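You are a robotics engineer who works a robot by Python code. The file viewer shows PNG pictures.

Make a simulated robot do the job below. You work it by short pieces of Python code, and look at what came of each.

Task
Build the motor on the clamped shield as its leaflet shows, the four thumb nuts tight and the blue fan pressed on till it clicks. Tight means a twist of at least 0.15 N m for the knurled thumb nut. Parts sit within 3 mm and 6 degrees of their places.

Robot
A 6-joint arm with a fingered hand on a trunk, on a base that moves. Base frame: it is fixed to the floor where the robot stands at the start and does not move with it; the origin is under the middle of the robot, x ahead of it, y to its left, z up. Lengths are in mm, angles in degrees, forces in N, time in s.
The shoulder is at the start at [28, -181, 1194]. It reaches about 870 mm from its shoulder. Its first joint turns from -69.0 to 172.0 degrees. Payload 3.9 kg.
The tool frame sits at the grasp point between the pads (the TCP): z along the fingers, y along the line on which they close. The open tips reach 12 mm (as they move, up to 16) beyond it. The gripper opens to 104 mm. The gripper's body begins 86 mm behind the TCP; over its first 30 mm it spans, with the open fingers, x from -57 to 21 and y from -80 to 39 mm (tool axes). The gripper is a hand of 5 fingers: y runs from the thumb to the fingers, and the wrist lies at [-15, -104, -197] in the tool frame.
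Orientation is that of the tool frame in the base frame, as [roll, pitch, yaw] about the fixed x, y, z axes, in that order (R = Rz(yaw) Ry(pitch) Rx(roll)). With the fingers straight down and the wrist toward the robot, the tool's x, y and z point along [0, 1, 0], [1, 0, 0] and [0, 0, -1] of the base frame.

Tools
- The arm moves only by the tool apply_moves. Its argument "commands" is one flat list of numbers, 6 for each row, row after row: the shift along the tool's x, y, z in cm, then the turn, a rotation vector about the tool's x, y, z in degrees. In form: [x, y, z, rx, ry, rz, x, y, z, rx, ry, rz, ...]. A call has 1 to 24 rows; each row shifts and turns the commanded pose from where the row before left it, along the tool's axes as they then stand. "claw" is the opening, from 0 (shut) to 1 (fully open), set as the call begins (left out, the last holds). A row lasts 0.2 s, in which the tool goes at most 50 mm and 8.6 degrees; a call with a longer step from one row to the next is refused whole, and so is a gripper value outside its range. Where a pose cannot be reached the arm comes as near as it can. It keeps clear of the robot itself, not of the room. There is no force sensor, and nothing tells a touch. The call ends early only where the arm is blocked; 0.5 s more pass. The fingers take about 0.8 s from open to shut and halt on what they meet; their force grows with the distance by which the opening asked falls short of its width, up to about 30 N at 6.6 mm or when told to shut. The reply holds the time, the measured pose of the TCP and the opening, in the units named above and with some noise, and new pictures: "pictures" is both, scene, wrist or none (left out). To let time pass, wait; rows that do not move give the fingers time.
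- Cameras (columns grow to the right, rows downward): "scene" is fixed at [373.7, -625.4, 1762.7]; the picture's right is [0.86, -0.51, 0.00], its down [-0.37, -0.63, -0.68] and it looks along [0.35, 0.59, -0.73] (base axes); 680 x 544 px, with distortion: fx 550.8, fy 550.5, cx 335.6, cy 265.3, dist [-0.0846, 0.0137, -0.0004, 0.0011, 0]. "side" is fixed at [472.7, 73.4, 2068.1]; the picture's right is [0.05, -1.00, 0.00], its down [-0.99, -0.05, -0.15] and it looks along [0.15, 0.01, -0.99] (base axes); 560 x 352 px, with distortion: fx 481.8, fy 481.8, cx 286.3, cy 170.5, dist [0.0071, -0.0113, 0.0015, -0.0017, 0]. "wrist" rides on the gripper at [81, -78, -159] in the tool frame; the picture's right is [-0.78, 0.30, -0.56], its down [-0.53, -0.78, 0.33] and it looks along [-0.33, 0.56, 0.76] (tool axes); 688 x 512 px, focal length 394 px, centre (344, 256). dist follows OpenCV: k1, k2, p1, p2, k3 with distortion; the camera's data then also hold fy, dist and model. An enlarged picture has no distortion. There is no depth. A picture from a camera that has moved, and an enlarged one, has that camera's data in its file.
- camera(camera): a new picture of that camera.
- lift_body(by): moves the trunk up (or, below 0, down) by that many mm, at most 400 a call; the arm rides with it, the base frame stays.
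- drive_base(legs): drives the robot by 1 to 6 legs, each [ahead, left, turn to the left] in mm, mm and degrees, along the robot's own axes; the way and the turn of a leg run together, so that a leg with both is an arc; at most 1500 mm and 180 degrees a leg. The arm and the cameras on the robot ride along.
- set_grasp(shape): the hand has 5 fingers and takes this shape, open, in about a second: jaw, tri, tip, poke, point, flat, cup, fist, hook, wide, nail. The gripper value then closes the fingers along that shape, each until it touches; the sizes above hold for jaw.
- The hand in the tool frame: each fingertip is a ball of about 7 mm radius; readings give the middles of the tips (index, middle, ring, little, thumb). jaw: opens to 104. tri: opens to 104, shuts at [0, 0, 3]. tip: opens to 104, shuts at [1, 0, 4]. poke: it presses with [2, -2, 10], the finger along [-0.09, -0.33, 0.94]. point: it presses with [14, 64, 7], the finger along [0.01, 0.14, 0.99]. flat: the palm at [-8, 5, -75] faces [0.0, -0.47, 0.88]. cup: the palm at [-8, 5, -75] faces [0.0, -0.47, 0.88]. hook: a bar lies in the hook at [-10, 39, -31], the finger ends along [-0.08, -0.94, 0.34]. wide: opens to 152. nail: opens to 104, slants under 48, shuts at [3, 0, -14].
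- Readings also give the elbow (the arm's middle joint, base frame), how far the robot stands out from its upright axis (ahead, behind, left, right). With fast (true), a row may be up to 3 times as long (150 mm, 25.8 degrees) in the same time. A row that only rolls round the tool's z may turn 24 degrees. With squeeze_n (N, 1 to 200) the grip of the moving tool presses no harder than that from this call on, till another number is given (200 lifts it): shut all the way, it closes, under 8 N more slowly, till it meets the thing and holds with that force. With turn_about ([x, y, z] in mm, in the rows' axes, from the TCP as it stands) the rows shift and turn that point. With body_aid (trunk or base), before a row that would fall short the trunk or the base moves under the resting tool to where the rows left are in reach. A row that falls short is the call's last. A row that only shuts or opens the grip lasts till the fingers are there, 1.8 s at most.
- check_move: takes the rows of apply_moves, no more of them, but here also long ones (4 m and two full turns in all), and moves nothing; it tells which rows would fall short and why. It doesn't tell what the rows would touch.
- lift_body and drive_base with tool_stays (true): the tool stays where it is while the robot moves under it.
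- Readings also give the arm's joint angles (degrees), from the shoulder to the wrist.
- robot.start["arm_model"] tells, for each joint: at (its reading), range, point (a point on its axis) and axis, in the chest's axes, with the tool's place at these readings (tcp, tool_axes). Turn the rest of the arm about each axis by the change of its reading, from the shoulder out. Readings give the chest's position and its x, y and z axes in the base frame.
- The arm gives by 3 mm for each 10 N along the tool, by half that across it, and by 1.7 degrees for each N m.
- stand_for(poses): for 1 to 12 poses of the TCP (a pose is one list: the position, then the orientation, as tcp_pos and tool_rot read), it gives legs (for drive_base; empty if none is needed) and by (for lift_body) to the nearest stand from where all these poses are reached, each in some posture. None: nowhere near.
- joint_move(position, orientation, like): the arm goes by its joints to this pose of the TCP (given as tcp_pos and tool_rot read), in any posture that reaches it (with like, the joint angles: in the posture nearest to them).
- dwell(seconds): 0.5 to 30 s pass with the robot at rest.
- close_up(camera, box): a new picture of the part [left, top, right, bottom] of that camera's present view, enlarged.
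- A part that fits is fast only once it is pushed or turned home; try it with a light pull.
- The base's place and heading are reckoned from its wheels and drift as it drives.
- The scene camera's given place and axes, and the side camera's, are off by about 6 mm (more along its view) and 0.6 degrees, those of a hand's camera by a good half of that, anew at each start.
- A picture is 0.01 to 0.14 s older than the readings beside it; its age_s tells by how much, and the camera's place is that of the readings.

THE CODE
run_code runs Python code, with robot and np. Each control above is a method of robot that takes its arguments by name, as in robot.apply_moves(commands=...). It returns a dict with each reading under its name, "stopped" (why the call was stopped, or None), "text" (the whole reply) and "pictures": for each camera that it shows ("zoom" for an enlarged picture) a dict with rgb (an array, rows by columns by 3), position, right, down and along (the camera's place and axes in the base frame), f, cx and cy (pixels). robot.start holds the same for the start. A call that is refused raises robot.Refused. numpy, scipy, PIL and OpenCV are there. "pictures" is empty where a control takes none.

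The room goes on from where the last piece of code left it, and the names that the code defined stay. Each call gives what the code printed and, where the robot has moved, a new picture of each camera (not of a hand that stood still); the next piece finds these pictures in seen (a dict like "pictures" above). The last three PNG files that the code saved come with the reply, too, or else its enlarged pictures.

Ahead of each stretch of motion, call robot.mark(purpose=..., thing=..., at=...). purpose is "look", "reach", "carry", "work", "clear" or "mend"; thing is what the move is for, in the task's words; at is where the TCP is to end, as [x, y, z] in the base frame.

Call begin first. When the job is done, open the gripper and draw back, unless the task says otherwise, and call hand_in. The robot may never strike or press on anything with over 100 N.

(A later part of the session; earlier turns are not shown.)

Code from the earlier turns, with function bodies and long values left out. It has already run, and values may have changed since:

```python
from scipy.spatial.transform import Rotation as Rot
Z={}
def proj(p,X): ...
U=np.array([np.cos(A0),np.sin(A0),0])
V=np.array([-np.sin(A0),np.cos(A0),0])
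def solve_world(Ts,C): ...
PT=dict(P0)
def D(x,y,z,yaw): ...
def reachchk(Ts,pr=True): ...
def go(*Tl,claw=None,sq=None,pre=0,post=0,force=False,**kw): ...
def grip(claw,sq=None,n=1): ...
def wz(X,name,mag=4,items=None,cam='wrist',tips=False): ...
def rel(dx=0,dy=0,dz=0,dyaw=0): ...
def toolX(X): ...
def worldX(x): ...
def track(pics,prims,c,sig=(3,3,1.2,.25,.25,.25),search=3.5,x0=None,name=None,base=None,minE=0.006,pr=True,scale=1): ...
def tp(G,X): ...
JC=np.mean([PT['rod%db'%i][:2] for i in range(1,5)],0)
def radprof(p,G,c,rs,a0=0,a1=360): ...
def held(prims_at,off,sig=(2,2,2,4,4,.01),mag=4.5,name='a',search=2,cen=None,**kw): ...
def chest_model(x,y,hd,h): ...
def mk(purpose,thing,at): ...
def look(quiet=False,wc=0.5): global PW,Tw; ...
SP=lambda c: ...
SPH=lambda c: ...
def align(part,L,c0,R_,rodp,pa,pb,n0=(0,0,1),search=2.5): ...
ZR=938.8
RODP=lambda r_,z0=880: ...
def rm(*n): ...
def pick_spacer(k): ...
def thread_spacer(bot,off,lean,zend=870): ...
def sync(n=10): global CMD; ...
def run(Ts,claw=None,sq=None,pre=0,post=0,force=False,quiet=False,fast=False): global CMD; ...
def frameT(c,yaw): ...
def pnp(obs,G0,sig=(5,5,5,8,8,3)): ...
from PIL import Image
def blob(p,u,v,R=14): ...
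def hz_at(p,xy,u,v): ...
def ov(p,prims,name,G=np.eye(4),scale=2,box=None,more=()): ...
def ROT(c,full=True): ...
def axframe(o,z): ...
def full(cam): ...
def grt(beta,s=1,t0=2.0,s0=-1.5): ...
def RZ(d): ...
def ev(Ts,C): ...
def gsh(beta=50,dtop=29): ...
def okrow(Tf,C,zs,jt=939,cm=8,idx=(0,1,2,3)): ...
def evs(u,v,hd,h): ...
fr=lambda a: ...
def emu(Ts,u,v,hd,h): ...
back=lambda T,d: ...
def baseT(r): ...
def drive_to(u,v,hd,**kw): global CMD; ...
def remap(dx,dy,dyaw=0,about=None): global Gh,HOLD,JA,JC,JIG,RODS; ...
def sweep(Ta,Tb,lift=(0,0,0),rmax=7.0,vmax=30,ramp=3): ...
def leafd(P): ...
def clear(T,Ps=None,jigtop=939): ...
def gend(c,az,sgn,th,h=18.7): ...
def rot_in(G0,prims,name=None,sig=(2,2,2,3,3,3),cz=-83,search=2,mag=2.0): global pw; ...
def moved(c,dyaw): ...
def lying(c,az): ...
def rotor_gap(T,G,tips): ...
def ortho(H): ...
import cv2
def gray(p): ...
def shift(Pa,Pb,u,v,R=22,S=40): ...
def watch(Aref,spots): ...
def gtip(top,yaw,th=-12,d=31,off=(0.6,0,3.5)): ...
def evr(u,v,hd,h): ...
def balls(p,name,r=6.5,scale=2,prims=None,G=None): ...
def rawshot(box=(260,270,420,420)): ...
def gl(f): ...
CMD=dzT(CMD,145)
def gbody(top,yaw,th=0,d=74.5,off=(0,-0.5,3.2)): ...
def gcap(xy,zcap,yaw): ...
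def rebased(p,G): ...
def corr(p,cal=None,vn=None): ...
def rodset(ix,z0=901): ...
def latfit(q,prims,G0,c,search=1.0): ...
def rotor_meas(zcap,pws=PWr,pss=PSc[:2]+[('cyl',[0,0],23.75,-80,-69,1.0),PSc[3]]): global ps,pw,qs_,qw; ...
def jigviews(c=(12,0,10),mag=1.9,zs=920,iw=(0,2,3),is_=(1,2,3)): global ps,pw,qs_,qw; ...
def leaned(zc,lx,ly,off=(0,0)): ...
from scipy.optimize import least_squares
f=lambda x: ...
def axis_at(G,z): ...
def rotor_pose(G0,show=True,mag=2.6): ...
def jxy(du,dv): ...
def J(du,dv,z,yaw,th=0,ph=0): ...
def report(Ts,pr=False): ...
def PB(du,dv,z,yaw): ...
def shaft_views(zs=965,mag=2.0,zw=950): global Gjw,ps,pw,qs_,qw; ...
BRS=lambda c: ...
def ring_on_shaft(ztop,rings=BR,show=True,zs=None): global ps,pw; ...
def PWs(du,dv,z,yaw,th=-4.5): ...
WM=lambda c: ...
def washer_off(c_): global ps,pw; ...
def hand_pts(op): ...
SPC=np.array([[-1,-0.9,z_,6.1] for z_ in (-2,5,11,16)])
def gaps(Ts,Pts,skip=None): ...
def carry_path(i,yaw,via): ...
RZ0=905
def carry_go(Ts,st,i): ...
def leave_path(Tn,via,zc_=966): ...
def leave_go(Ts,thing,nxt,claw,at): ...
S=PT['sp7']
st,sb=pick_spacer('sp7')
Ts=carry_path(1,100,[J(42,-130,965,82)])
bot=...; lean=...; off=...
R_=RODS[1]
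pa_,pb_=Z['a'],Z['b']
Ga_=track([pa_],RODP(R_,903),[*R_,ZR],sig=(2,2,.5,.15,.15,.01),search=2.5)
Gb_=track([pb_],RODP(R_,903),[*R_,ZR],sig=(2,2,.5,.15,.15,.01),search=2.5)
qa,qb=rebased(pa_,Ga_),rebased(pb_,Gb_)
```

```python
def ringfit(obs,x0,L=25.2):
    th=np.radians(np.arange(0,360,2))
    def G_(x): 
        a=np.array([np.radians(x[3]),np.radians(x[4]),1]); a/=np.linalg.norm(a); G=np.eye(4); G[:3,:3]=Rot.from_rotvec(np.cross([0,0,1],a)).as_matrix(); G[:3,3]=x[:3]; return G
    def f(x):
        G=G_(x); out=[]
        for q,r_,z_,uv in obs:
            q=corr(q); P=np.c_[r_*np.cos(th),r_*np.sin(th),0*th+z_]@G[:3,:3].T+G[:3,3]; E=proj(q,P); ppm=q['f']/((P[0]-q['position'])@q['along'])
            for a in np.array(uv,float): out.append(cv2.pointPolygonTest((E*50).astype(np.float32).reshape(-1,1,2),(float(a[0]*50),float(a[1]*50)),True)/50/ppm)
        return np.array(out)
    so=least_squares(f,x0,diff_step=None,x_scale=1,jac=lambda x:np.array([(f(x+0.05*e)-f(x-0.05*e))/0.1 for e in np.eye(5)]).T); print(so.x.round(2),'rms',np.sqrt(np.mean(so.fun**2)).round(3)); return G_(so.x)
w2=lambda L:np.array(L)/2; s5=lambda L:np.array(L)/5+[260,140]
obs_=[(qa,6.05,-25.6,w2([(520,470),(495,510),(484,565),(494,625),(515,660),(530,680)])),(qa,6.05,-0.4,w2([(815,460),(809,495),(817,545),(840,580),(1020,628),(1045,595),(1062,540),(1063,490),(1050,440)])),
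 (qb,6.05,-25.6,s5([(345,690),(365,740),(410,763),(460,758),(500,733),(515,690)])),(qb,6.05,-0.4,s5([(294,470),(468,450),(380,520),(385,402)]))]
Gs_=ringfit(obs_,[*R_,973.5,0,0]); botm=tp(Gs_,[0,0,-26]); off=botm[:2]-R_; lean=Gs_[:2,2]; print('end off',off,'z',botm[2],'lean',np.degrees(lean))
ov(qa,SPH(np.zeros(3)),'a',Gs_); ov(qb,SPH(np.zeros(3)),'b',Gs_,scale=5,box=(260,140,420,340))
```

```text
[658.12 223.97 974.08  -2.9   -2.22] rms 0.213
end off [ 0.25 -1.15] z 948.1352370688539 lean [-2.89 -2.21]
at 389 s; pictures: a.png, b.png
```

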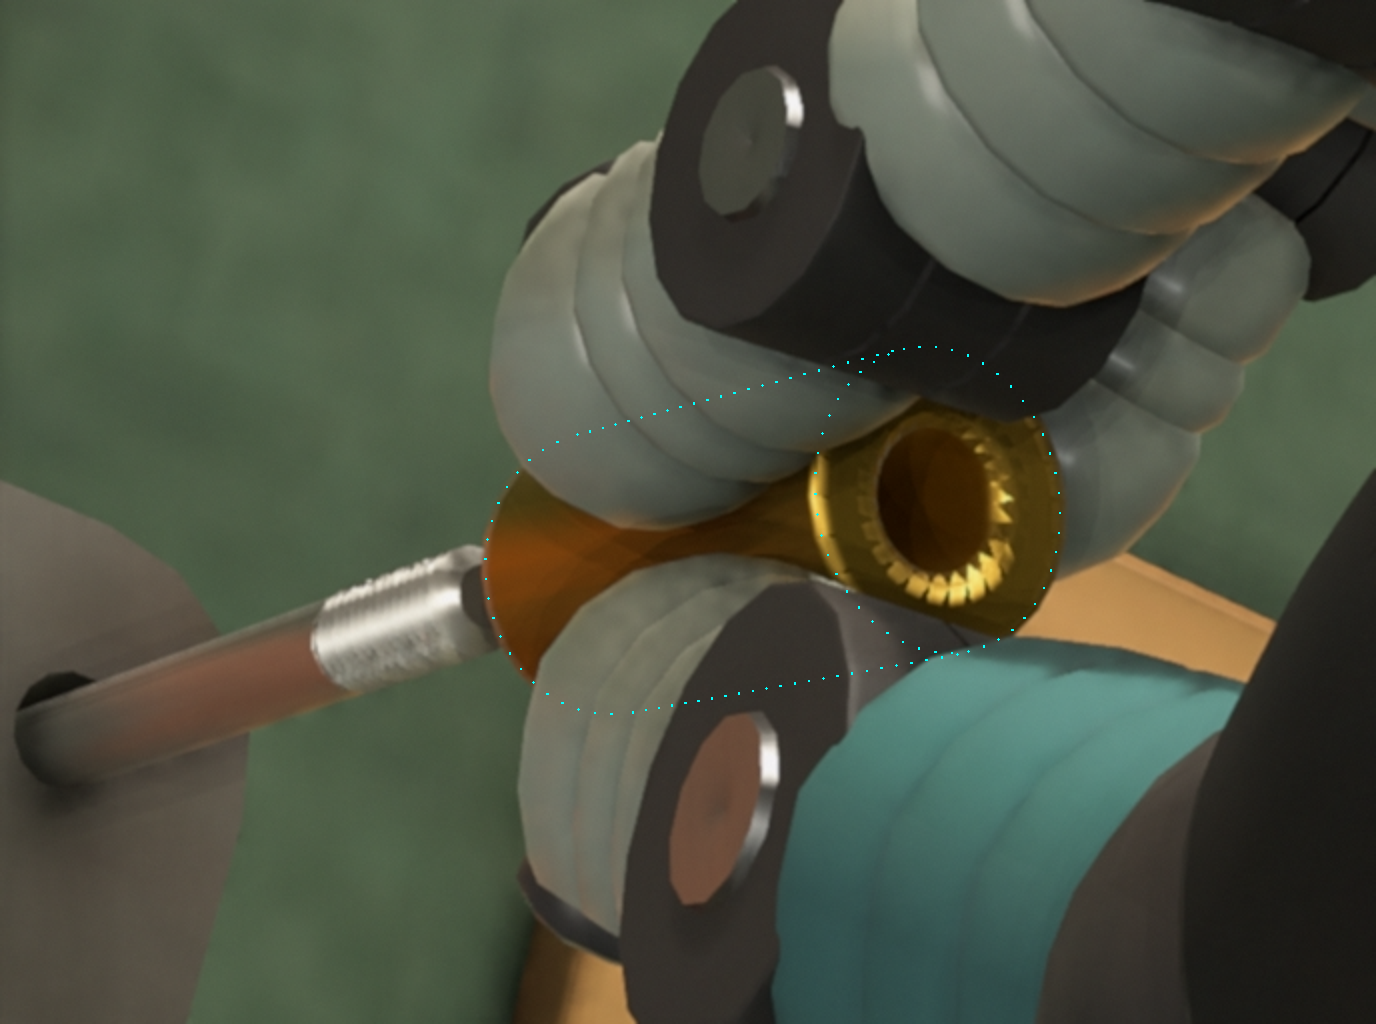

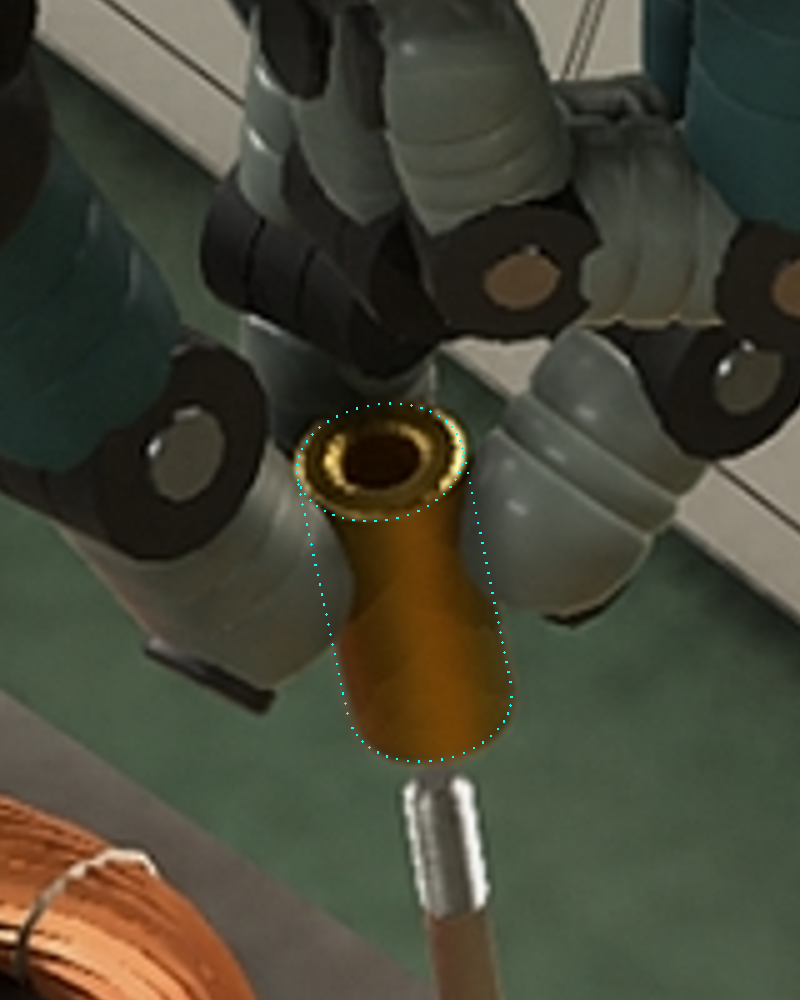

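```python
c=thread_spacer(botm,off,lean,zend=924)
S=PT['sp8']; Ts=leave_path(D(S[0],S[1],854,65),[J(42,-130,950,80)],zc_=958)
ps=wz([*RODS[1],925],'sc',6,cam='scene')
```

```text
t 390.2 n 7 pos [659.0, 228.7, 924.8] rot [-178.6, 2.1, 100.0] w 0.0 dev [-0.9 -0.5  0.8] m 29 sv 64
   read-cmd [-1.  -0.5  0.8] rot [ 0.02 -0.02 -0.1 ]
   fit [-2.13 -0.92  0.24 -0.45 -0.27 -0.  ] sd [0.41 0.39 0.79 0.39 0.41 0.01] pts 35 / 116 mad 0.094
   held: tool [-2.35 -1.26 -4.77] world [658.69 226.63 929.31] lean deg [-0.27  0.45]
rows 12 margin 30.0 sv 37.0 clear [ 65.  12. 134. 369. 223.] max joint step 11.0
   gaps [ 10.  18.  40.  72. 106. 141. 176. 213. 243. 254. 254. 254.]
at 390 s; pictures: scene, wrist, side, e.png, sc.png
```

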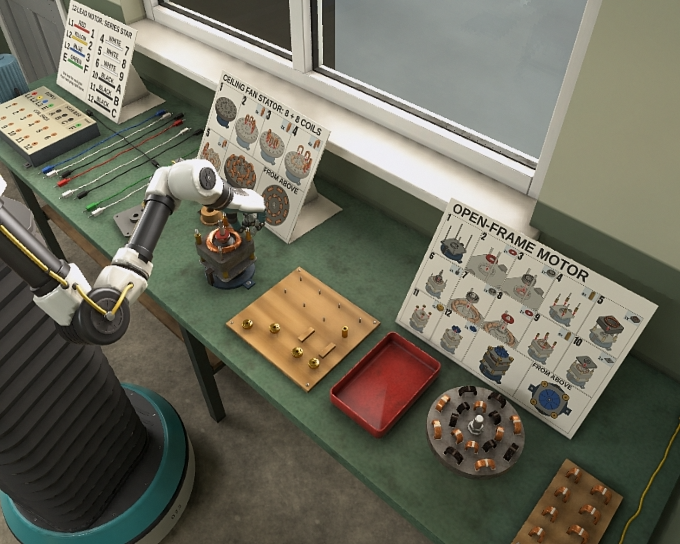

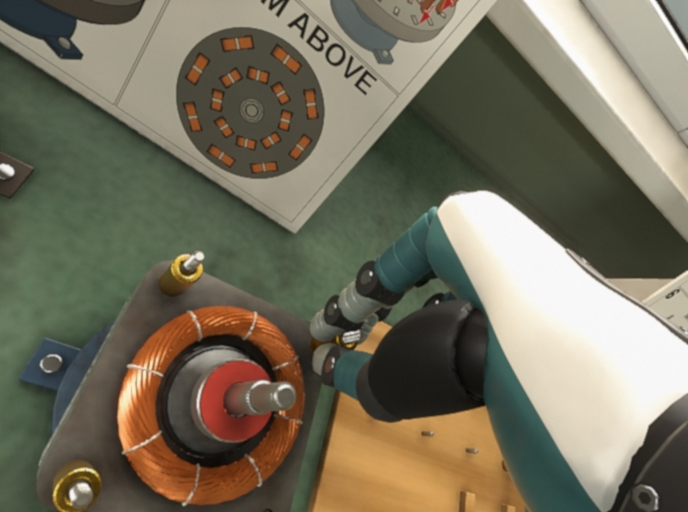

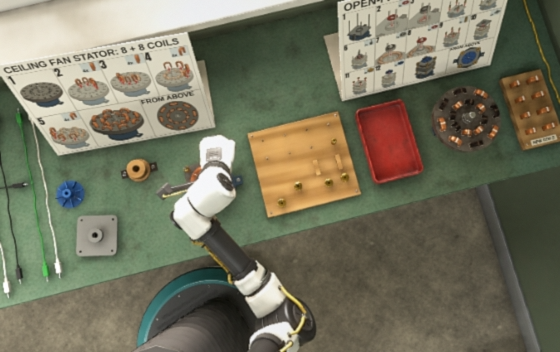

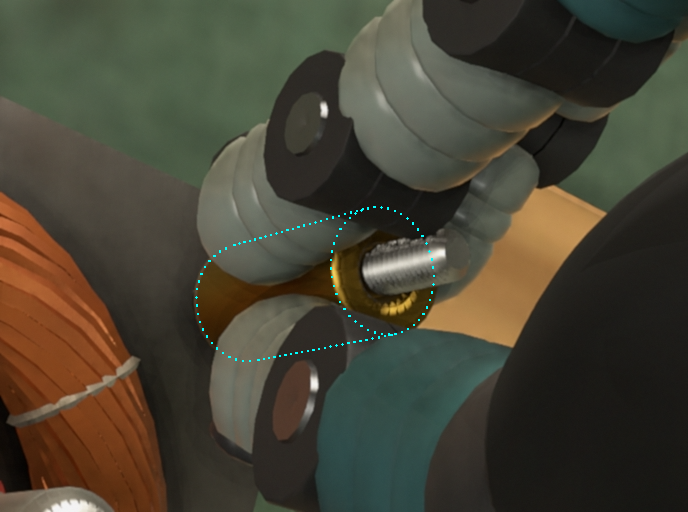

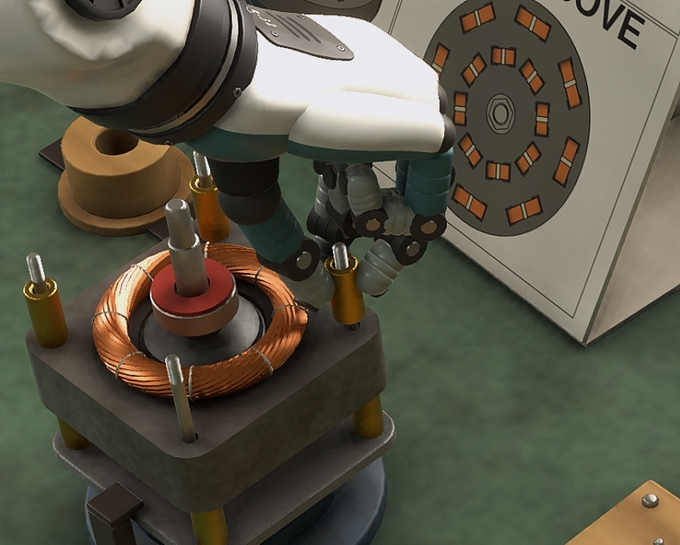

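```python
def pick_spacer(k):
    S=PT[k]; look(True)
    p=wz(S-[0,0,10],'a',5); G=track([p],SP(S),S,sig=(3,3,.2,.2,.2,.01),search=3); rm('a')
    d=tp(G,S)-worldX([0.0,-0.2,-4.5]); print('   step',d)
    if np.abs(d[:2]).max()>3.5: raise RuntimeError('check')
    go(rel(*d),vmax=14,acc=10,vend=6); r=grip(0,5); look(True)
    c,n=held(SPH,[-0.5,0.3,-4.5],sig=(2,2,.4,4,4,.01),mag=6,cen=[0,0,6]); return toolX(c),toolX(c-26*n)
r=leave_go(Ts,'spacer','spacer',0.25,[S[0],S[1],833])
st,sb=pick_spacer('sp8')
Ts=carry_path(2,72,[J(25,-190,925,62),J(-10,-95,972,64)])
```

```text
t 391.8 n 1 pos [659.2, 229.2, 924.7] rot [-178.6, 2.1, 100.0] w 26.4 dev [-0.7 -0.   0.7] m 34 sv 77
t 394.9 n 12 pos [737.2, -58.8, 854.8] rot [-179.8, 0.1, 65.0] w 26.4 dev [-1.  -0.7  0.8] m 30 sv 37
   fit [ 0.28 -0.28  0.08  0.21 -0.06 -0.  ] sd [0.07 0.14 0.19 0.19 0.16 0.01] pts 72 / 90 mad 0.108
   step [  1.07  -0.49 -22.18]
t 395.9 n 4 pos [738.6, -60.1, 833.5] rot [-179.8, 0.2, 65.0] w 26.4 dev [-0.6 -1.6  1.7] m 54 sv 63
t 397.7 n 1 pos [738.6, -59.9, 833.6] rot [-179.8, 0.1, 65.0] w 3.3 dev [-0.6 -1.4  1.8] m 57 sv 64
   tips [[8.9, 7.2, 4.5], [-8.8, 7.7, 3.7], [0.2, -10.8, 2.9]]
   fit [ 0.26  1.72  0.26 -0.04  1.85 -0.  ] sd [0.09 0.25 0.34 0.25 0.19 0.01] pts 75 / 116 mad 0.063
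   held: tool [ 1.17 -0.2  -4.76] world [739.19 -57.71 837.56] lean deg [1.85 0.04]
rows 14 margin -99.0 sv 39.0 clear [ 53.  42. 217. 386. 267.] max joint step 65.0
    36 -336 842 65
    36 -335 865 65
    35 -319 898 65
    32 -284 910 64
    29 -248 916 63
    26 -211 922 62
    19 -176 933 62
    8 -144 948 63
    -4 -112 963 64
    -16 -85 972 66
    -26 -64 975 69
    -35 -48 976 71
    -39 -40 973 72
    -39 -39 968 72
   gaps [261. 261. 245. 211. 175. 141. 113.  91.  71.  59.  53.  40.  35.  34.]
at 398 s; pictures: scene, wrist, side, a.png
```

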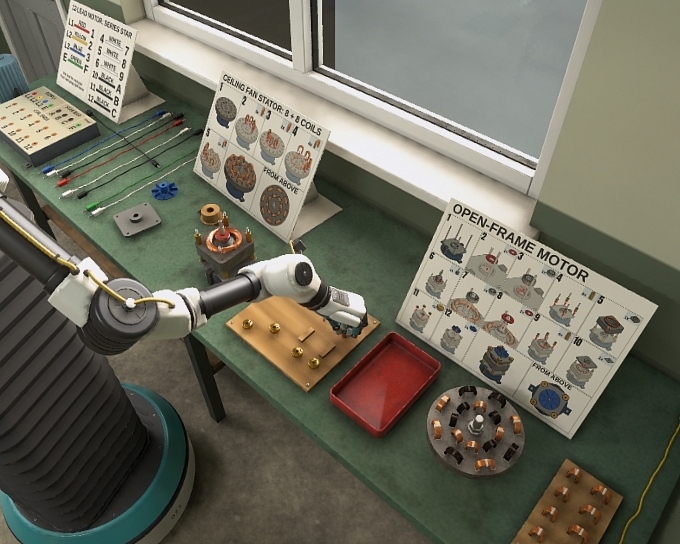

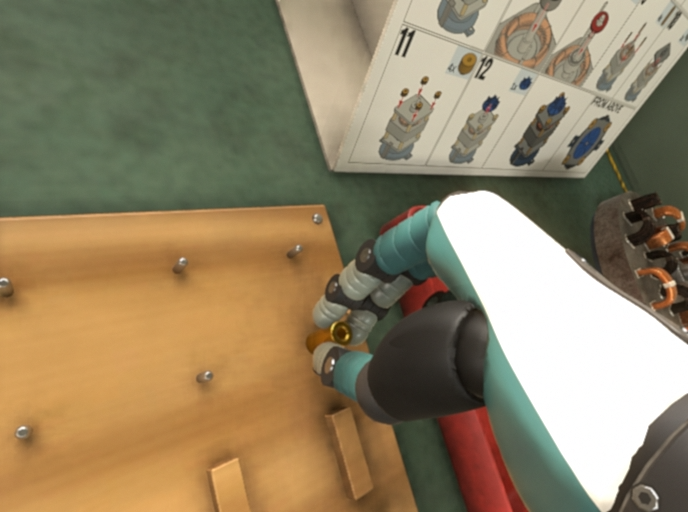

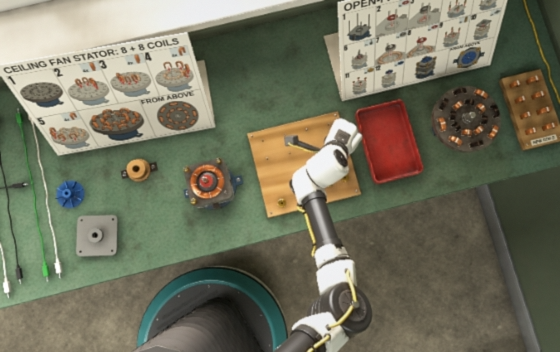

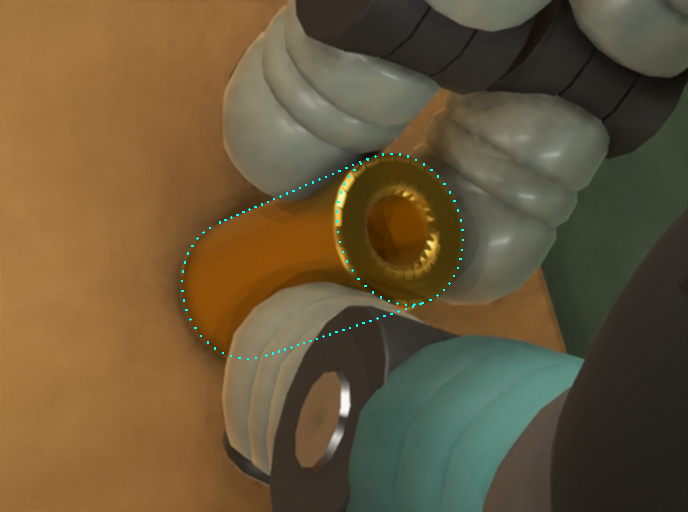

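```python
SB=np.array([0.5,-0.9,21.3])
Ts=carry_path(2,82,[J(32,-190,925,60),J(-5,-95,972,66)]); print(reachchk(Ts,False))
def carry_go(Ts,st,i):
    R_=RODS[i]; mk('carry','spacer',[*R_,926]); r=run(Ts); look()
    c,n=held(SPH,st,sig=(2,2,.4,4,4,.01),mag=6,cen=[0,0,12]); wz([*R_,ZR+12],'b',6,cam='scene')
    off,lean,hz=align(SPH,26,c,[*R_,ZR],RODP(R_,RZ0),Z['a'],Z['b'],n); rm('a','b'); return c-26*n,off,lean
if reachchk(Ts,False)[1]>30: bot,off,lean=carry_go(Ts,st,2)
```

```text
rows 14 margin -99.0 sv 42.0 clear [ 53.  43. 205. 397. 269.] max joint step 68.0
    36 -336 842 65
    36 -335 866 65
    35 -318 899 64
    34 -282 910 63
    33 -244 916 62
    32 -206 923 61
    24 -171 935 61
    12 -138 951 63
    -2 -106 966 66
    -16 -79 973 71
    -27 -61 975 76
    -35 -48 976 80
    -40 -41 973 82
    -40 -40 968 82
   gaps [261. 261. 243. 207. 170. 135. 107.  85.  65.  55.  48.  39.  35.  34.]
(np.float64(14.08002174300421), np.float64(42.152372274437326))
t 401.0 n 14 pos [581.6, 203.0, 968.6] rot [178.2, 0.4, 81.9] w 2.6 dev [-1.  -0.   0.5] m 14 sv 42
   read-cmd [-0.7  0.7  1. ] rot [ 0.06  0.13 -0.14]
   fit [ 0.65 -0.25  0.08  0.24  0.3   0.  ] sd [0.16 0.21 0.33 0.26 0.21 0.01] pts 70 / 116 mad 0.062
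   held: tool [ 1.01  0.48 -4.82] world [582.72 204.36 973.45] lean deg [ 0.3  -0.24]
   end off axis [ 0.52 -0.18] lean deg [-0.18  0.63] height over tip [7.2 9.6]
at 401 s; pictures: scene, wrist, side, ab.png
```

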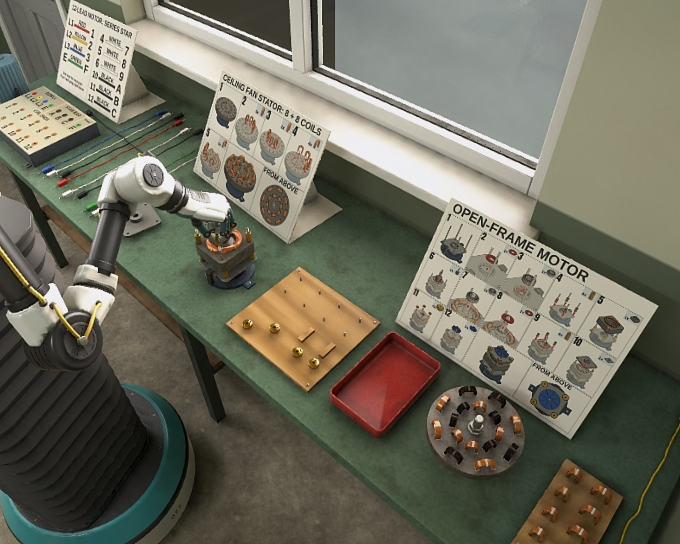

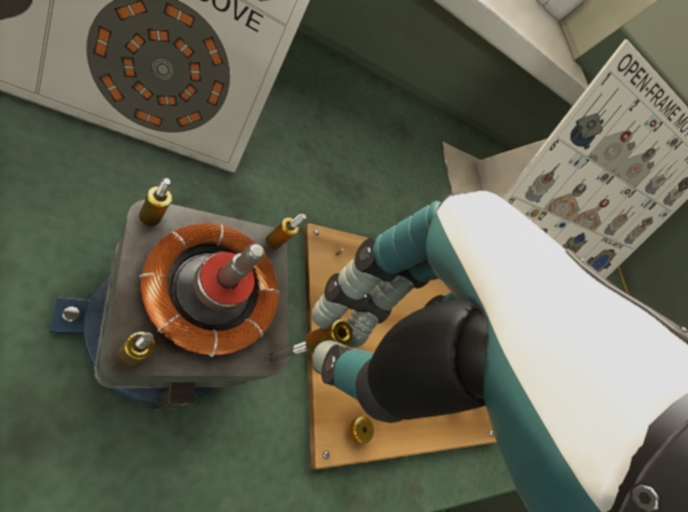

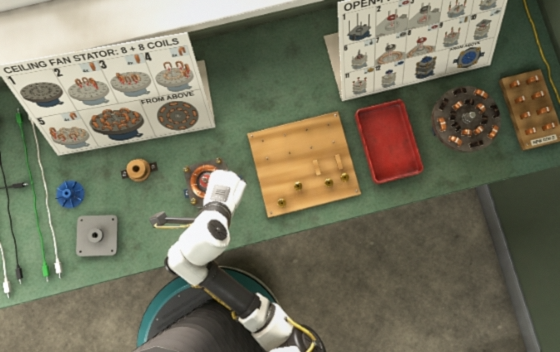

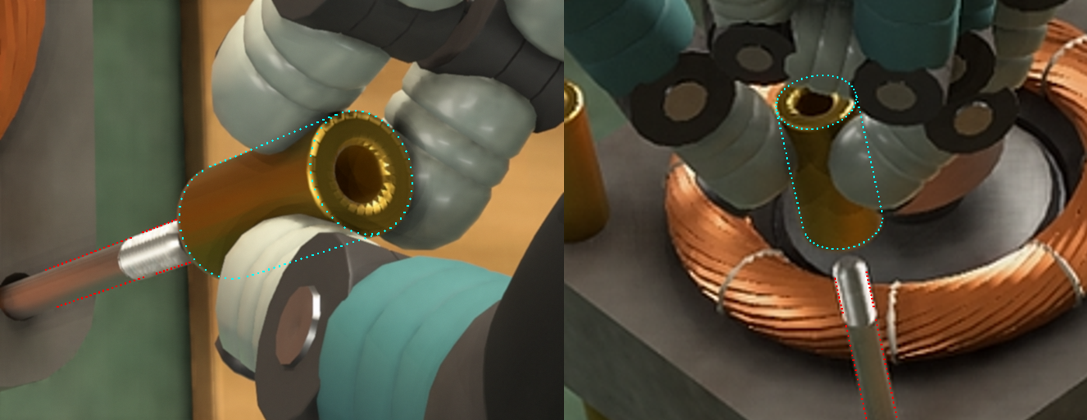

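```python
c=thread_spacer(bot,off,lean,zend=924)
TS=PT['top']; print(TS,TS[:2]@U[:2],TS[:2]@V[:2],JC@U[:2],JC@V[:2])
def stand_eval(Ts,u,v,hd,h):
    B_=u*U[:2]+v*V[:2]; Q,m,sv,Ps=solve_world(np.array(Ts),chest_model(B_[0],B_[1],hd,h)); return Q,m,sv
res=[]
YS=[(y,y-75.5) for y in (140,150,160,170,180)]+[(y,y+14.5) for y in (80,95,110,125,140)]
for u_ in (60,100,140,175):
  for v_ in (300,360,420,480):
    for hd in (34,46,58):
      Ts_=[]
      for y0,y1 in YS: Ts_+=[D(*TS[:2],826,y0),D(*TS[:2],900,y0),D(*(TS[:2]*.4+JC*.6),995,y0*.4+y1*.6),D(*JC,998,y1),D(*JC,941,y1)]
      Q,m,sv=stand_eval(Ts_,u_,v_,hd,145); Q2=Q[:,1].reshape(-1,5); m=m.reshape(-1,5); sv=sv.reshape(-1,5)
      for j,(y0,y1) in enumerate(YS):
          if m[j].min()>8 and sv[j].min()>38 and Q2[j].min()>3: res.append((np.hypot(u_-175,v_-272)+4*abs(hd-34),u_,v_,hd,y0,y1,m[j].min().round(),sv[j].min().round(),Q2[j].min().round()))
for x_ in sorted(res)[:40]: print(np.round(x_,0))
```

```text
t 402.8 n 7 pos [580.7, 202.0, 924.2] rot [178.5, -0.4, 82.2] w 2.4 dev [-1.5 -1.   0.2] m 15 sv 49
   read-cmd [-1.6 -1.   1.1] rot [0.17 0.11 0.22]
   fit [ 0.11  2.73  0.23  1.57  1.06 -0.  ] sd [0.26 0.36 0.6  0.3  0.23 0.01] pts 65 / 116 mad 0.039
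   held: tool [ 0.92  0.75 -4.82] world [582.11 203.29 929.42] lean deg [ 1.06 -1.57]
[473.5  542.91 825.14] 609.54165011596 383.9503691112958 656.5067894030165 67.31637341220357
[166. 100. 420.  34. 170.  94.  28.  39.   5.]
[187.  60. 420.  34. 160.  84.  27.  68.   4.]
[187.  60. 420.  34. 170.  94.  29.  63.   6.]
[187.  60. 420.  34. 180. 104.  28.  59.   7.]
[193.  60. 360.  46. 140.  64.  24.  39.   4.]
[221. 100. 480.  34. 140.  64.  29.  47.   7.]
[238.  60. 480.  34. 125. 140.  27.  46.   4.]
[238.  60. 480.  34. 140.  64.  31.  67.   8.]
[238.  60. 480.  34. 140. 154.  31.  44.   8.]
[238.  60. 480.  34. 150.  74.  34.  62.  11.]
[238.  60. 480.  34. 160.  84.  36.  56.  13.]
[238.  60. 480.  34. 170.  94.  33.  51.  14.]
[238.  60. 480.  34. 180. 104.  28.  47.  15.]
at 403 s; pictures: scene, wrist, side, e.png
```

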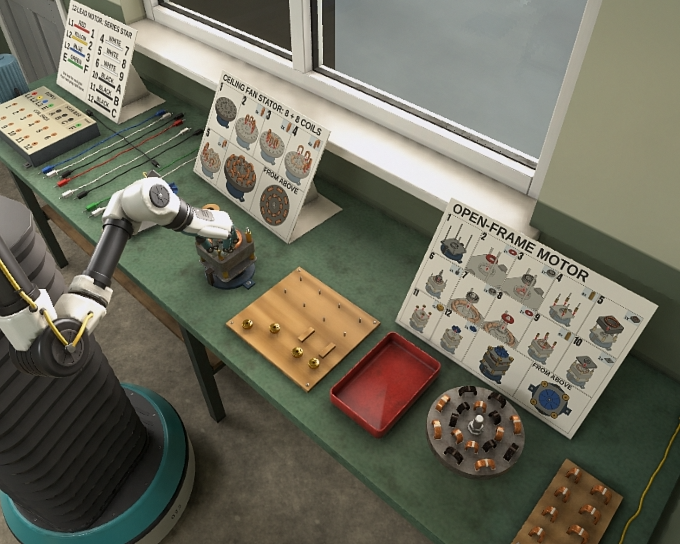

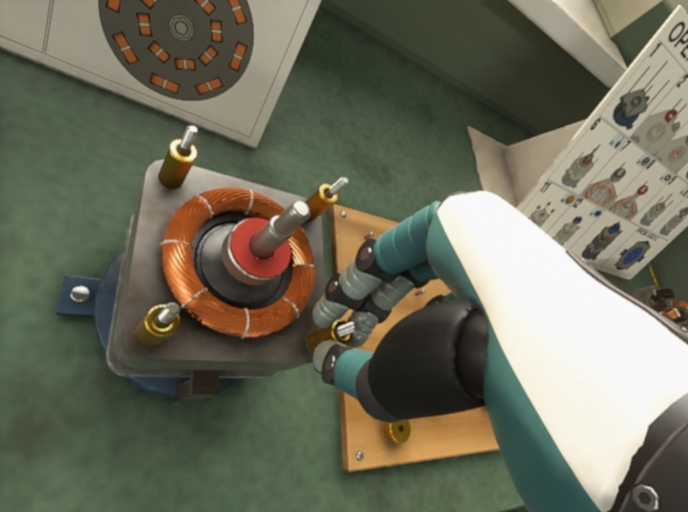

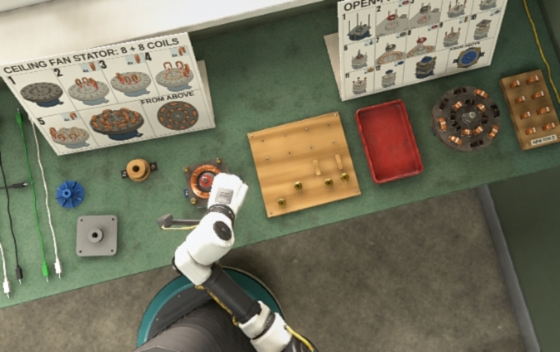

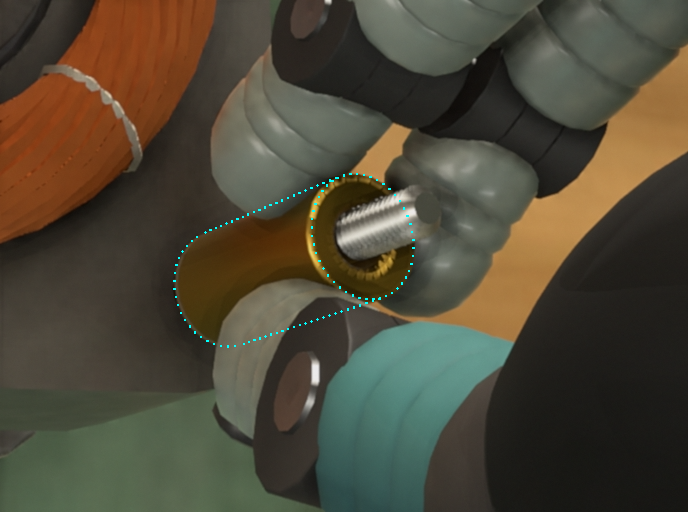

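```python
for st_ in ((60,480,34),(50,490,34),(50,470,34),(40,480,36)):
  for y0 in (115,125,135):
    y1=y0+14.5; Ts_=[D(*TS[:2],826,y0),D(*TS[:2],900,y0),D(*(TS[:2]*.7+JC*.3),980,y0+4),D(*(TS[:2]*.4+JC*.6),998,y0+9),D(*JC,1000,y1),D(*JC,941,y1)]
    Q,m,sv=stand_eval(Ts_,*st_,145); print(st_,y0,m.round(),sv.round(),Q[:,1].round(),emu(Ts_,*st_,145)[:30])
ps=wz(TS-[0,0,8],'sc',6,cam='scene'); pd=wz(TS-[0,0,8],'sd',6,cam='side')
```

```text
(60, 480, 34) 115 [24. 25. 34. 39. 59. 60.] [93. 98. 78. 60. 44. 56.] [ 1.  2. 25. 50. 65. 56.] every row is in reach
(60, 480, 34) 125 [27. 28. 35. 41. 53. 55.] [95. 97. 77. 59. 46. 53.] [ 4.  5. 30. 52. 63. 56.] every row is in reach
(60, 480, 34) 135 [30. 31. 37. 45. 45. 47.] [96. 96. 76. 59. 46. 48.] [ 7.  8. 33. 54. 60. 54.] every row is in reach
(50, 490, 34) 115 [26. 27. 35. 42. 56. 58.] [93. 99. 80. 62. 47. 55.] [ 3.  4. 27. 50. 62. 55.] every row is in reach
(50, 490, 34) 125 [29. 30. 37. 45. 50. 52.] [95. 98. 78. 61. 47. 50.] [ 6.  7. 31. 52. 61. 54.] every row is in reach
(50, 490, 34) 135 [32. 33. 38. 47. 42. 45.] [95. 97. 78. 61. 44. 43.] [ 9. 10. 34. 53. 58. 52.] every row is in reach
(50, 470, 34) 115 [23. 23. 33. 41. 55. 58.] [93. 99. 83. 67. 50. 59.] [ 0.  0. 22. 46. 61. 54.] every row is in reach
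(50, 470, 34) 125 [26. 27. 35. 43. 50. 53.] [95. 99. 81. 65. 49. 54.] [ 3.  4. 26. 48. 60. 53.] every row is in reach
(50, 470, 34) 135 [29. 30. 36. 45. 43. 46.] [96. 98. 81. 65. 48. 48.] [ 6.  7. 30. 49. 57. 52.] every row is in reach
(40, 480, 36) 115 [27. 28. 36. 42. 58. 60.] [93. 99. 80. 60. 44. 53.] [ 4.  5. 28. 51. 65. 56.] every row is in reach
(40, 480, 36) 125 [30. 31. 38. 45. 52. 54.] [95. 99. 78. 59. 44. 49.] [ 7.  8. 32. 54. 63. 56.] every row is in reach
(40, 480, 36) 135 [ 33.  35.  39.  48.  44. -99.] [95. 98. 77. 59. 43.  0.] [10. 12. 36. 55. 60. 52.] every row is in reach
at 403 s; pictures: scene, wrist, side, sc.png, sd.png
```

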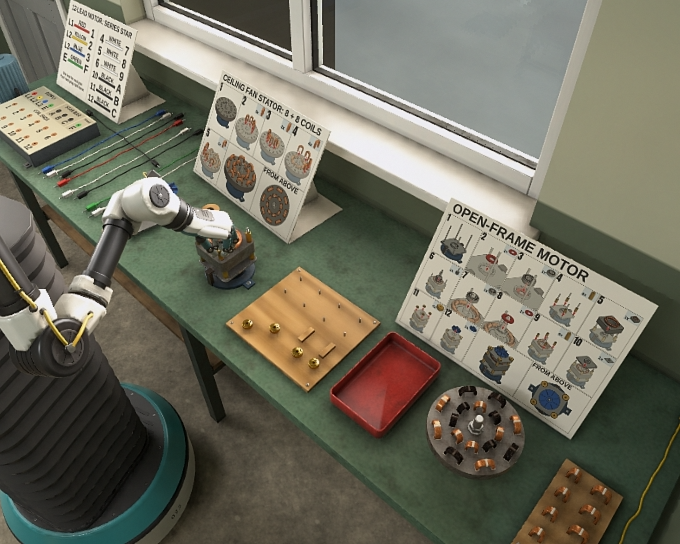

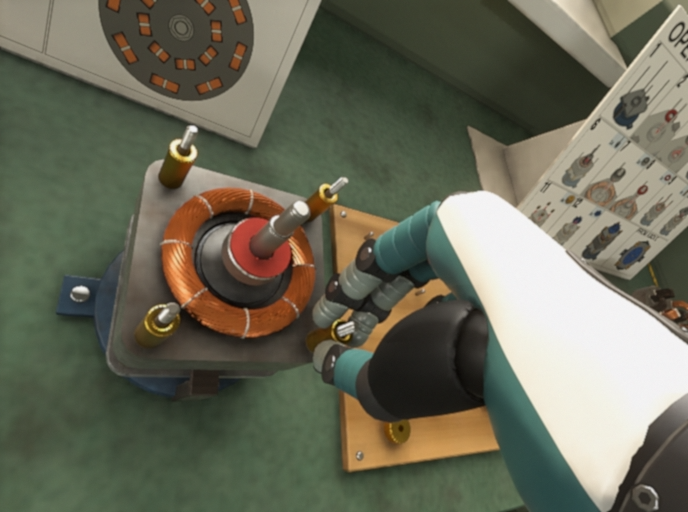

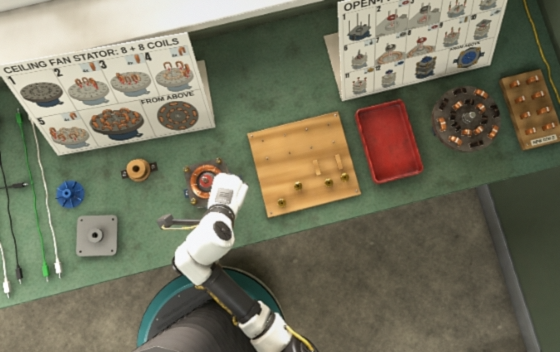

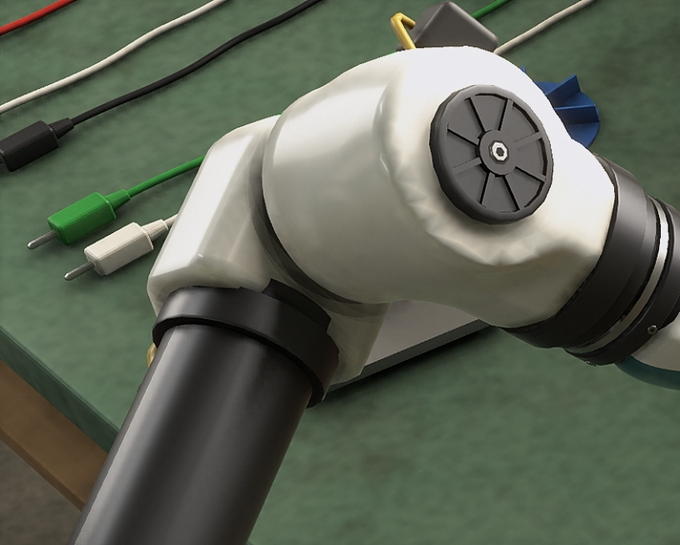

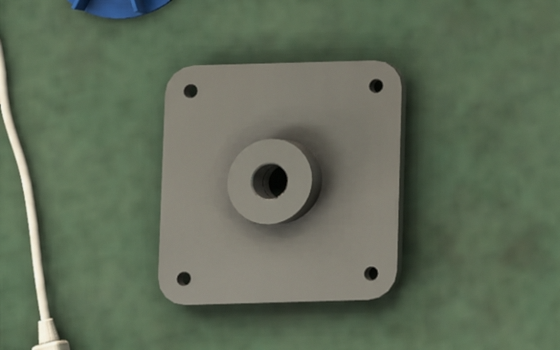

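```python
HOLES=[(40,40),(40,-40),(-40,-40),(-40,40)]
Gt0=frameT([TS[0],TS[1],813.6],2)
obs_=[]
for h in HOLES:
    a=proj(corr(pd,None,{}),tp(Gt0,[*h,0])); u,v,n=blob(pd,a[0],a[1],12); obs_.append((pd,[*h,0],u,v))
Gt=pnp(obs_,Gt0,sig=(5,5,.05,.05,.05,3)); print(Gt[:3,3],np.degrees(np.arctan2(Gt[1,0],Gt[0,0])),[(proj(corr(pd,None,{}),tp(Gt,X))-[u,v]).round(1) for p,X,u,v in obs_])
for r_,z_ in ((17.5,11.5),(7.4,11.5)): print(r_,radprof(pd,Gt,[0,0,z_],np.arange(r_-3,r_+3,.1)))
mk('clear','spacer',CMD[:3,3]+[0,0,50])
r=run([],claw=0.25,pre=1)
r=go(rel(0,0,50),vmax=25,acc=15,claw=0.25)
mk('reach','top shield',[TS[0],TS[1],824])
r=drive_to(55,485,34); sync()
Tn=D(Gt[0,3],Gt[1,3],870,127); Ts=sweep(CMD,Tn,(0,0,20),rmax=8,vmax=36); report(Ts,True); print(reachchk(Ts,False))
```

```text
pnp res 0.2
[471.47 542.06 813.6 ] 3.7596564344112675 [array([0.2, 0.1]), array([-0. , -0.1]), array([-0.1, -0. ]), array([-0.1,  0. ])]
17.5 [(np.float64(18.0), np.float64(0.163)), (np.float64(19.7), np.float64(0.012)), (np.float64(20.0), np.float64(0.013))]
7.4 [(np.float64(4.9), np.float64(0.005)), (np.float64(5.1), np.float64(0.007)), (np.float64(7.5), np.float64(0.382))]
t 404.5 n 1 pos [580.5, 202.1, 924.4] rot [178.5, -0.4, 82.2] w 25.2 dev [-1.7 -0.9  0.4] m 21 sv 64
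t 406.3 n 4 pos [580.0, 204.0, 974.8] rot [178.6, -0.3, 82.2] w 25.2 dev [-2.2  1.   0.8] m 14 sv 46
[-52.60104805251457, 234.45750407906806, -0.3999999999999986]
None 408.8 [-82.0, 479.7, 34.4] [408.1, 366.6, 976.7] [178.4, -0.3, 82.0]
   sync [-2.91 -1.69  2.17]
rows 10 margin 14.0 sv 48.0 clear [ 81. 130. 199.  81. 130.] max joint step 8.0
    -157 169 975 83
    -149 181 972 87
    -135 199 966 92
    -120 220 956 98
    -106 240 943 104
    -91 261 927 111
    -76 281 909 117
    -62 300 889 122
    -54 311 876 126
    -50 316 870 127
(np.float64(14.383972526053583), np.float64(47.78729329115272))
at 409 s; pictures: scene, wrist, side
```

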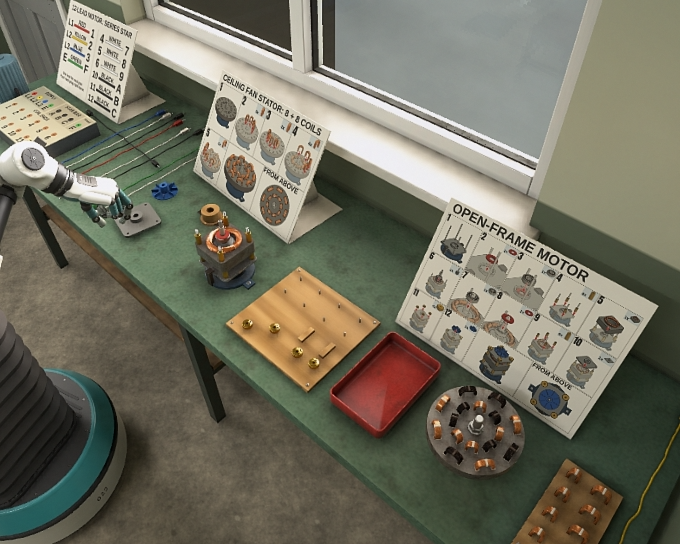

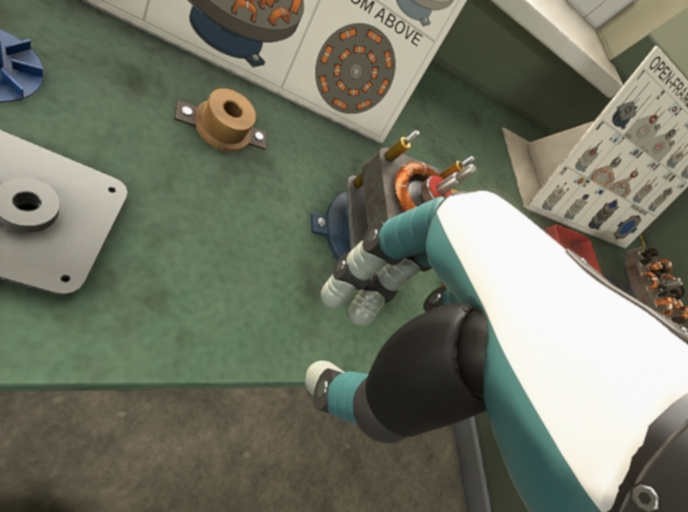

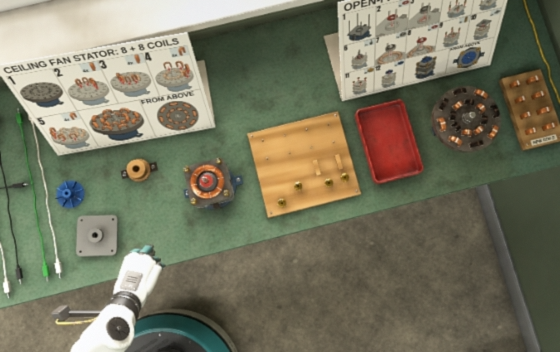

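```python
ps=wz([*JC,915],'sc',6,cam='scene'); pd=wz([*JC,915],'sd',6,cam='side')
Gjs=track([ps],[('cyl',r_,2.45,ZR-9,ZR-1.5,0.7) for r_ in RODS],[*JC,920],sig=(1,.1,.1,.1,.1,.1),search=1)
for i in range(4):
    S_=np.array([*RODS[i],924.]); G_=track([ps],SPH(S_),S_,sig=(.7,.7,2,.5,.5,.01),search=0,pr=False); print(i,(tp(G_,S_)-S_).round(1))
ov(ps,sum([SPH(np.array([*r_,924.])) for r_ in RODS],[]),'sc',scale=3,box=(140,100,540,460))
p=robot.close_up(camera='scene',box=[400,285,590,437])['pictures']['zoom']; Image.fromarray(p['rgb']).resize((1360,1088),Image.BICUBIC).save('lf.png')
rm('sd')
```

```text
fit [-0.15 -0.   -0.    0.   -0.   -0.04] sd [0.1  0.1  0.1  0.1  0.1  0.08] pts 56 / 80 mad 0.131
0 [ 0.  -0.1 -0.9]
1 [ 0.2 -0.1 -0.3]
2 [-0.7  0.1 -0.8]
3 [-0.3  0.  -0.8]
at 409 s; pictures: sc.png, lf.png
```

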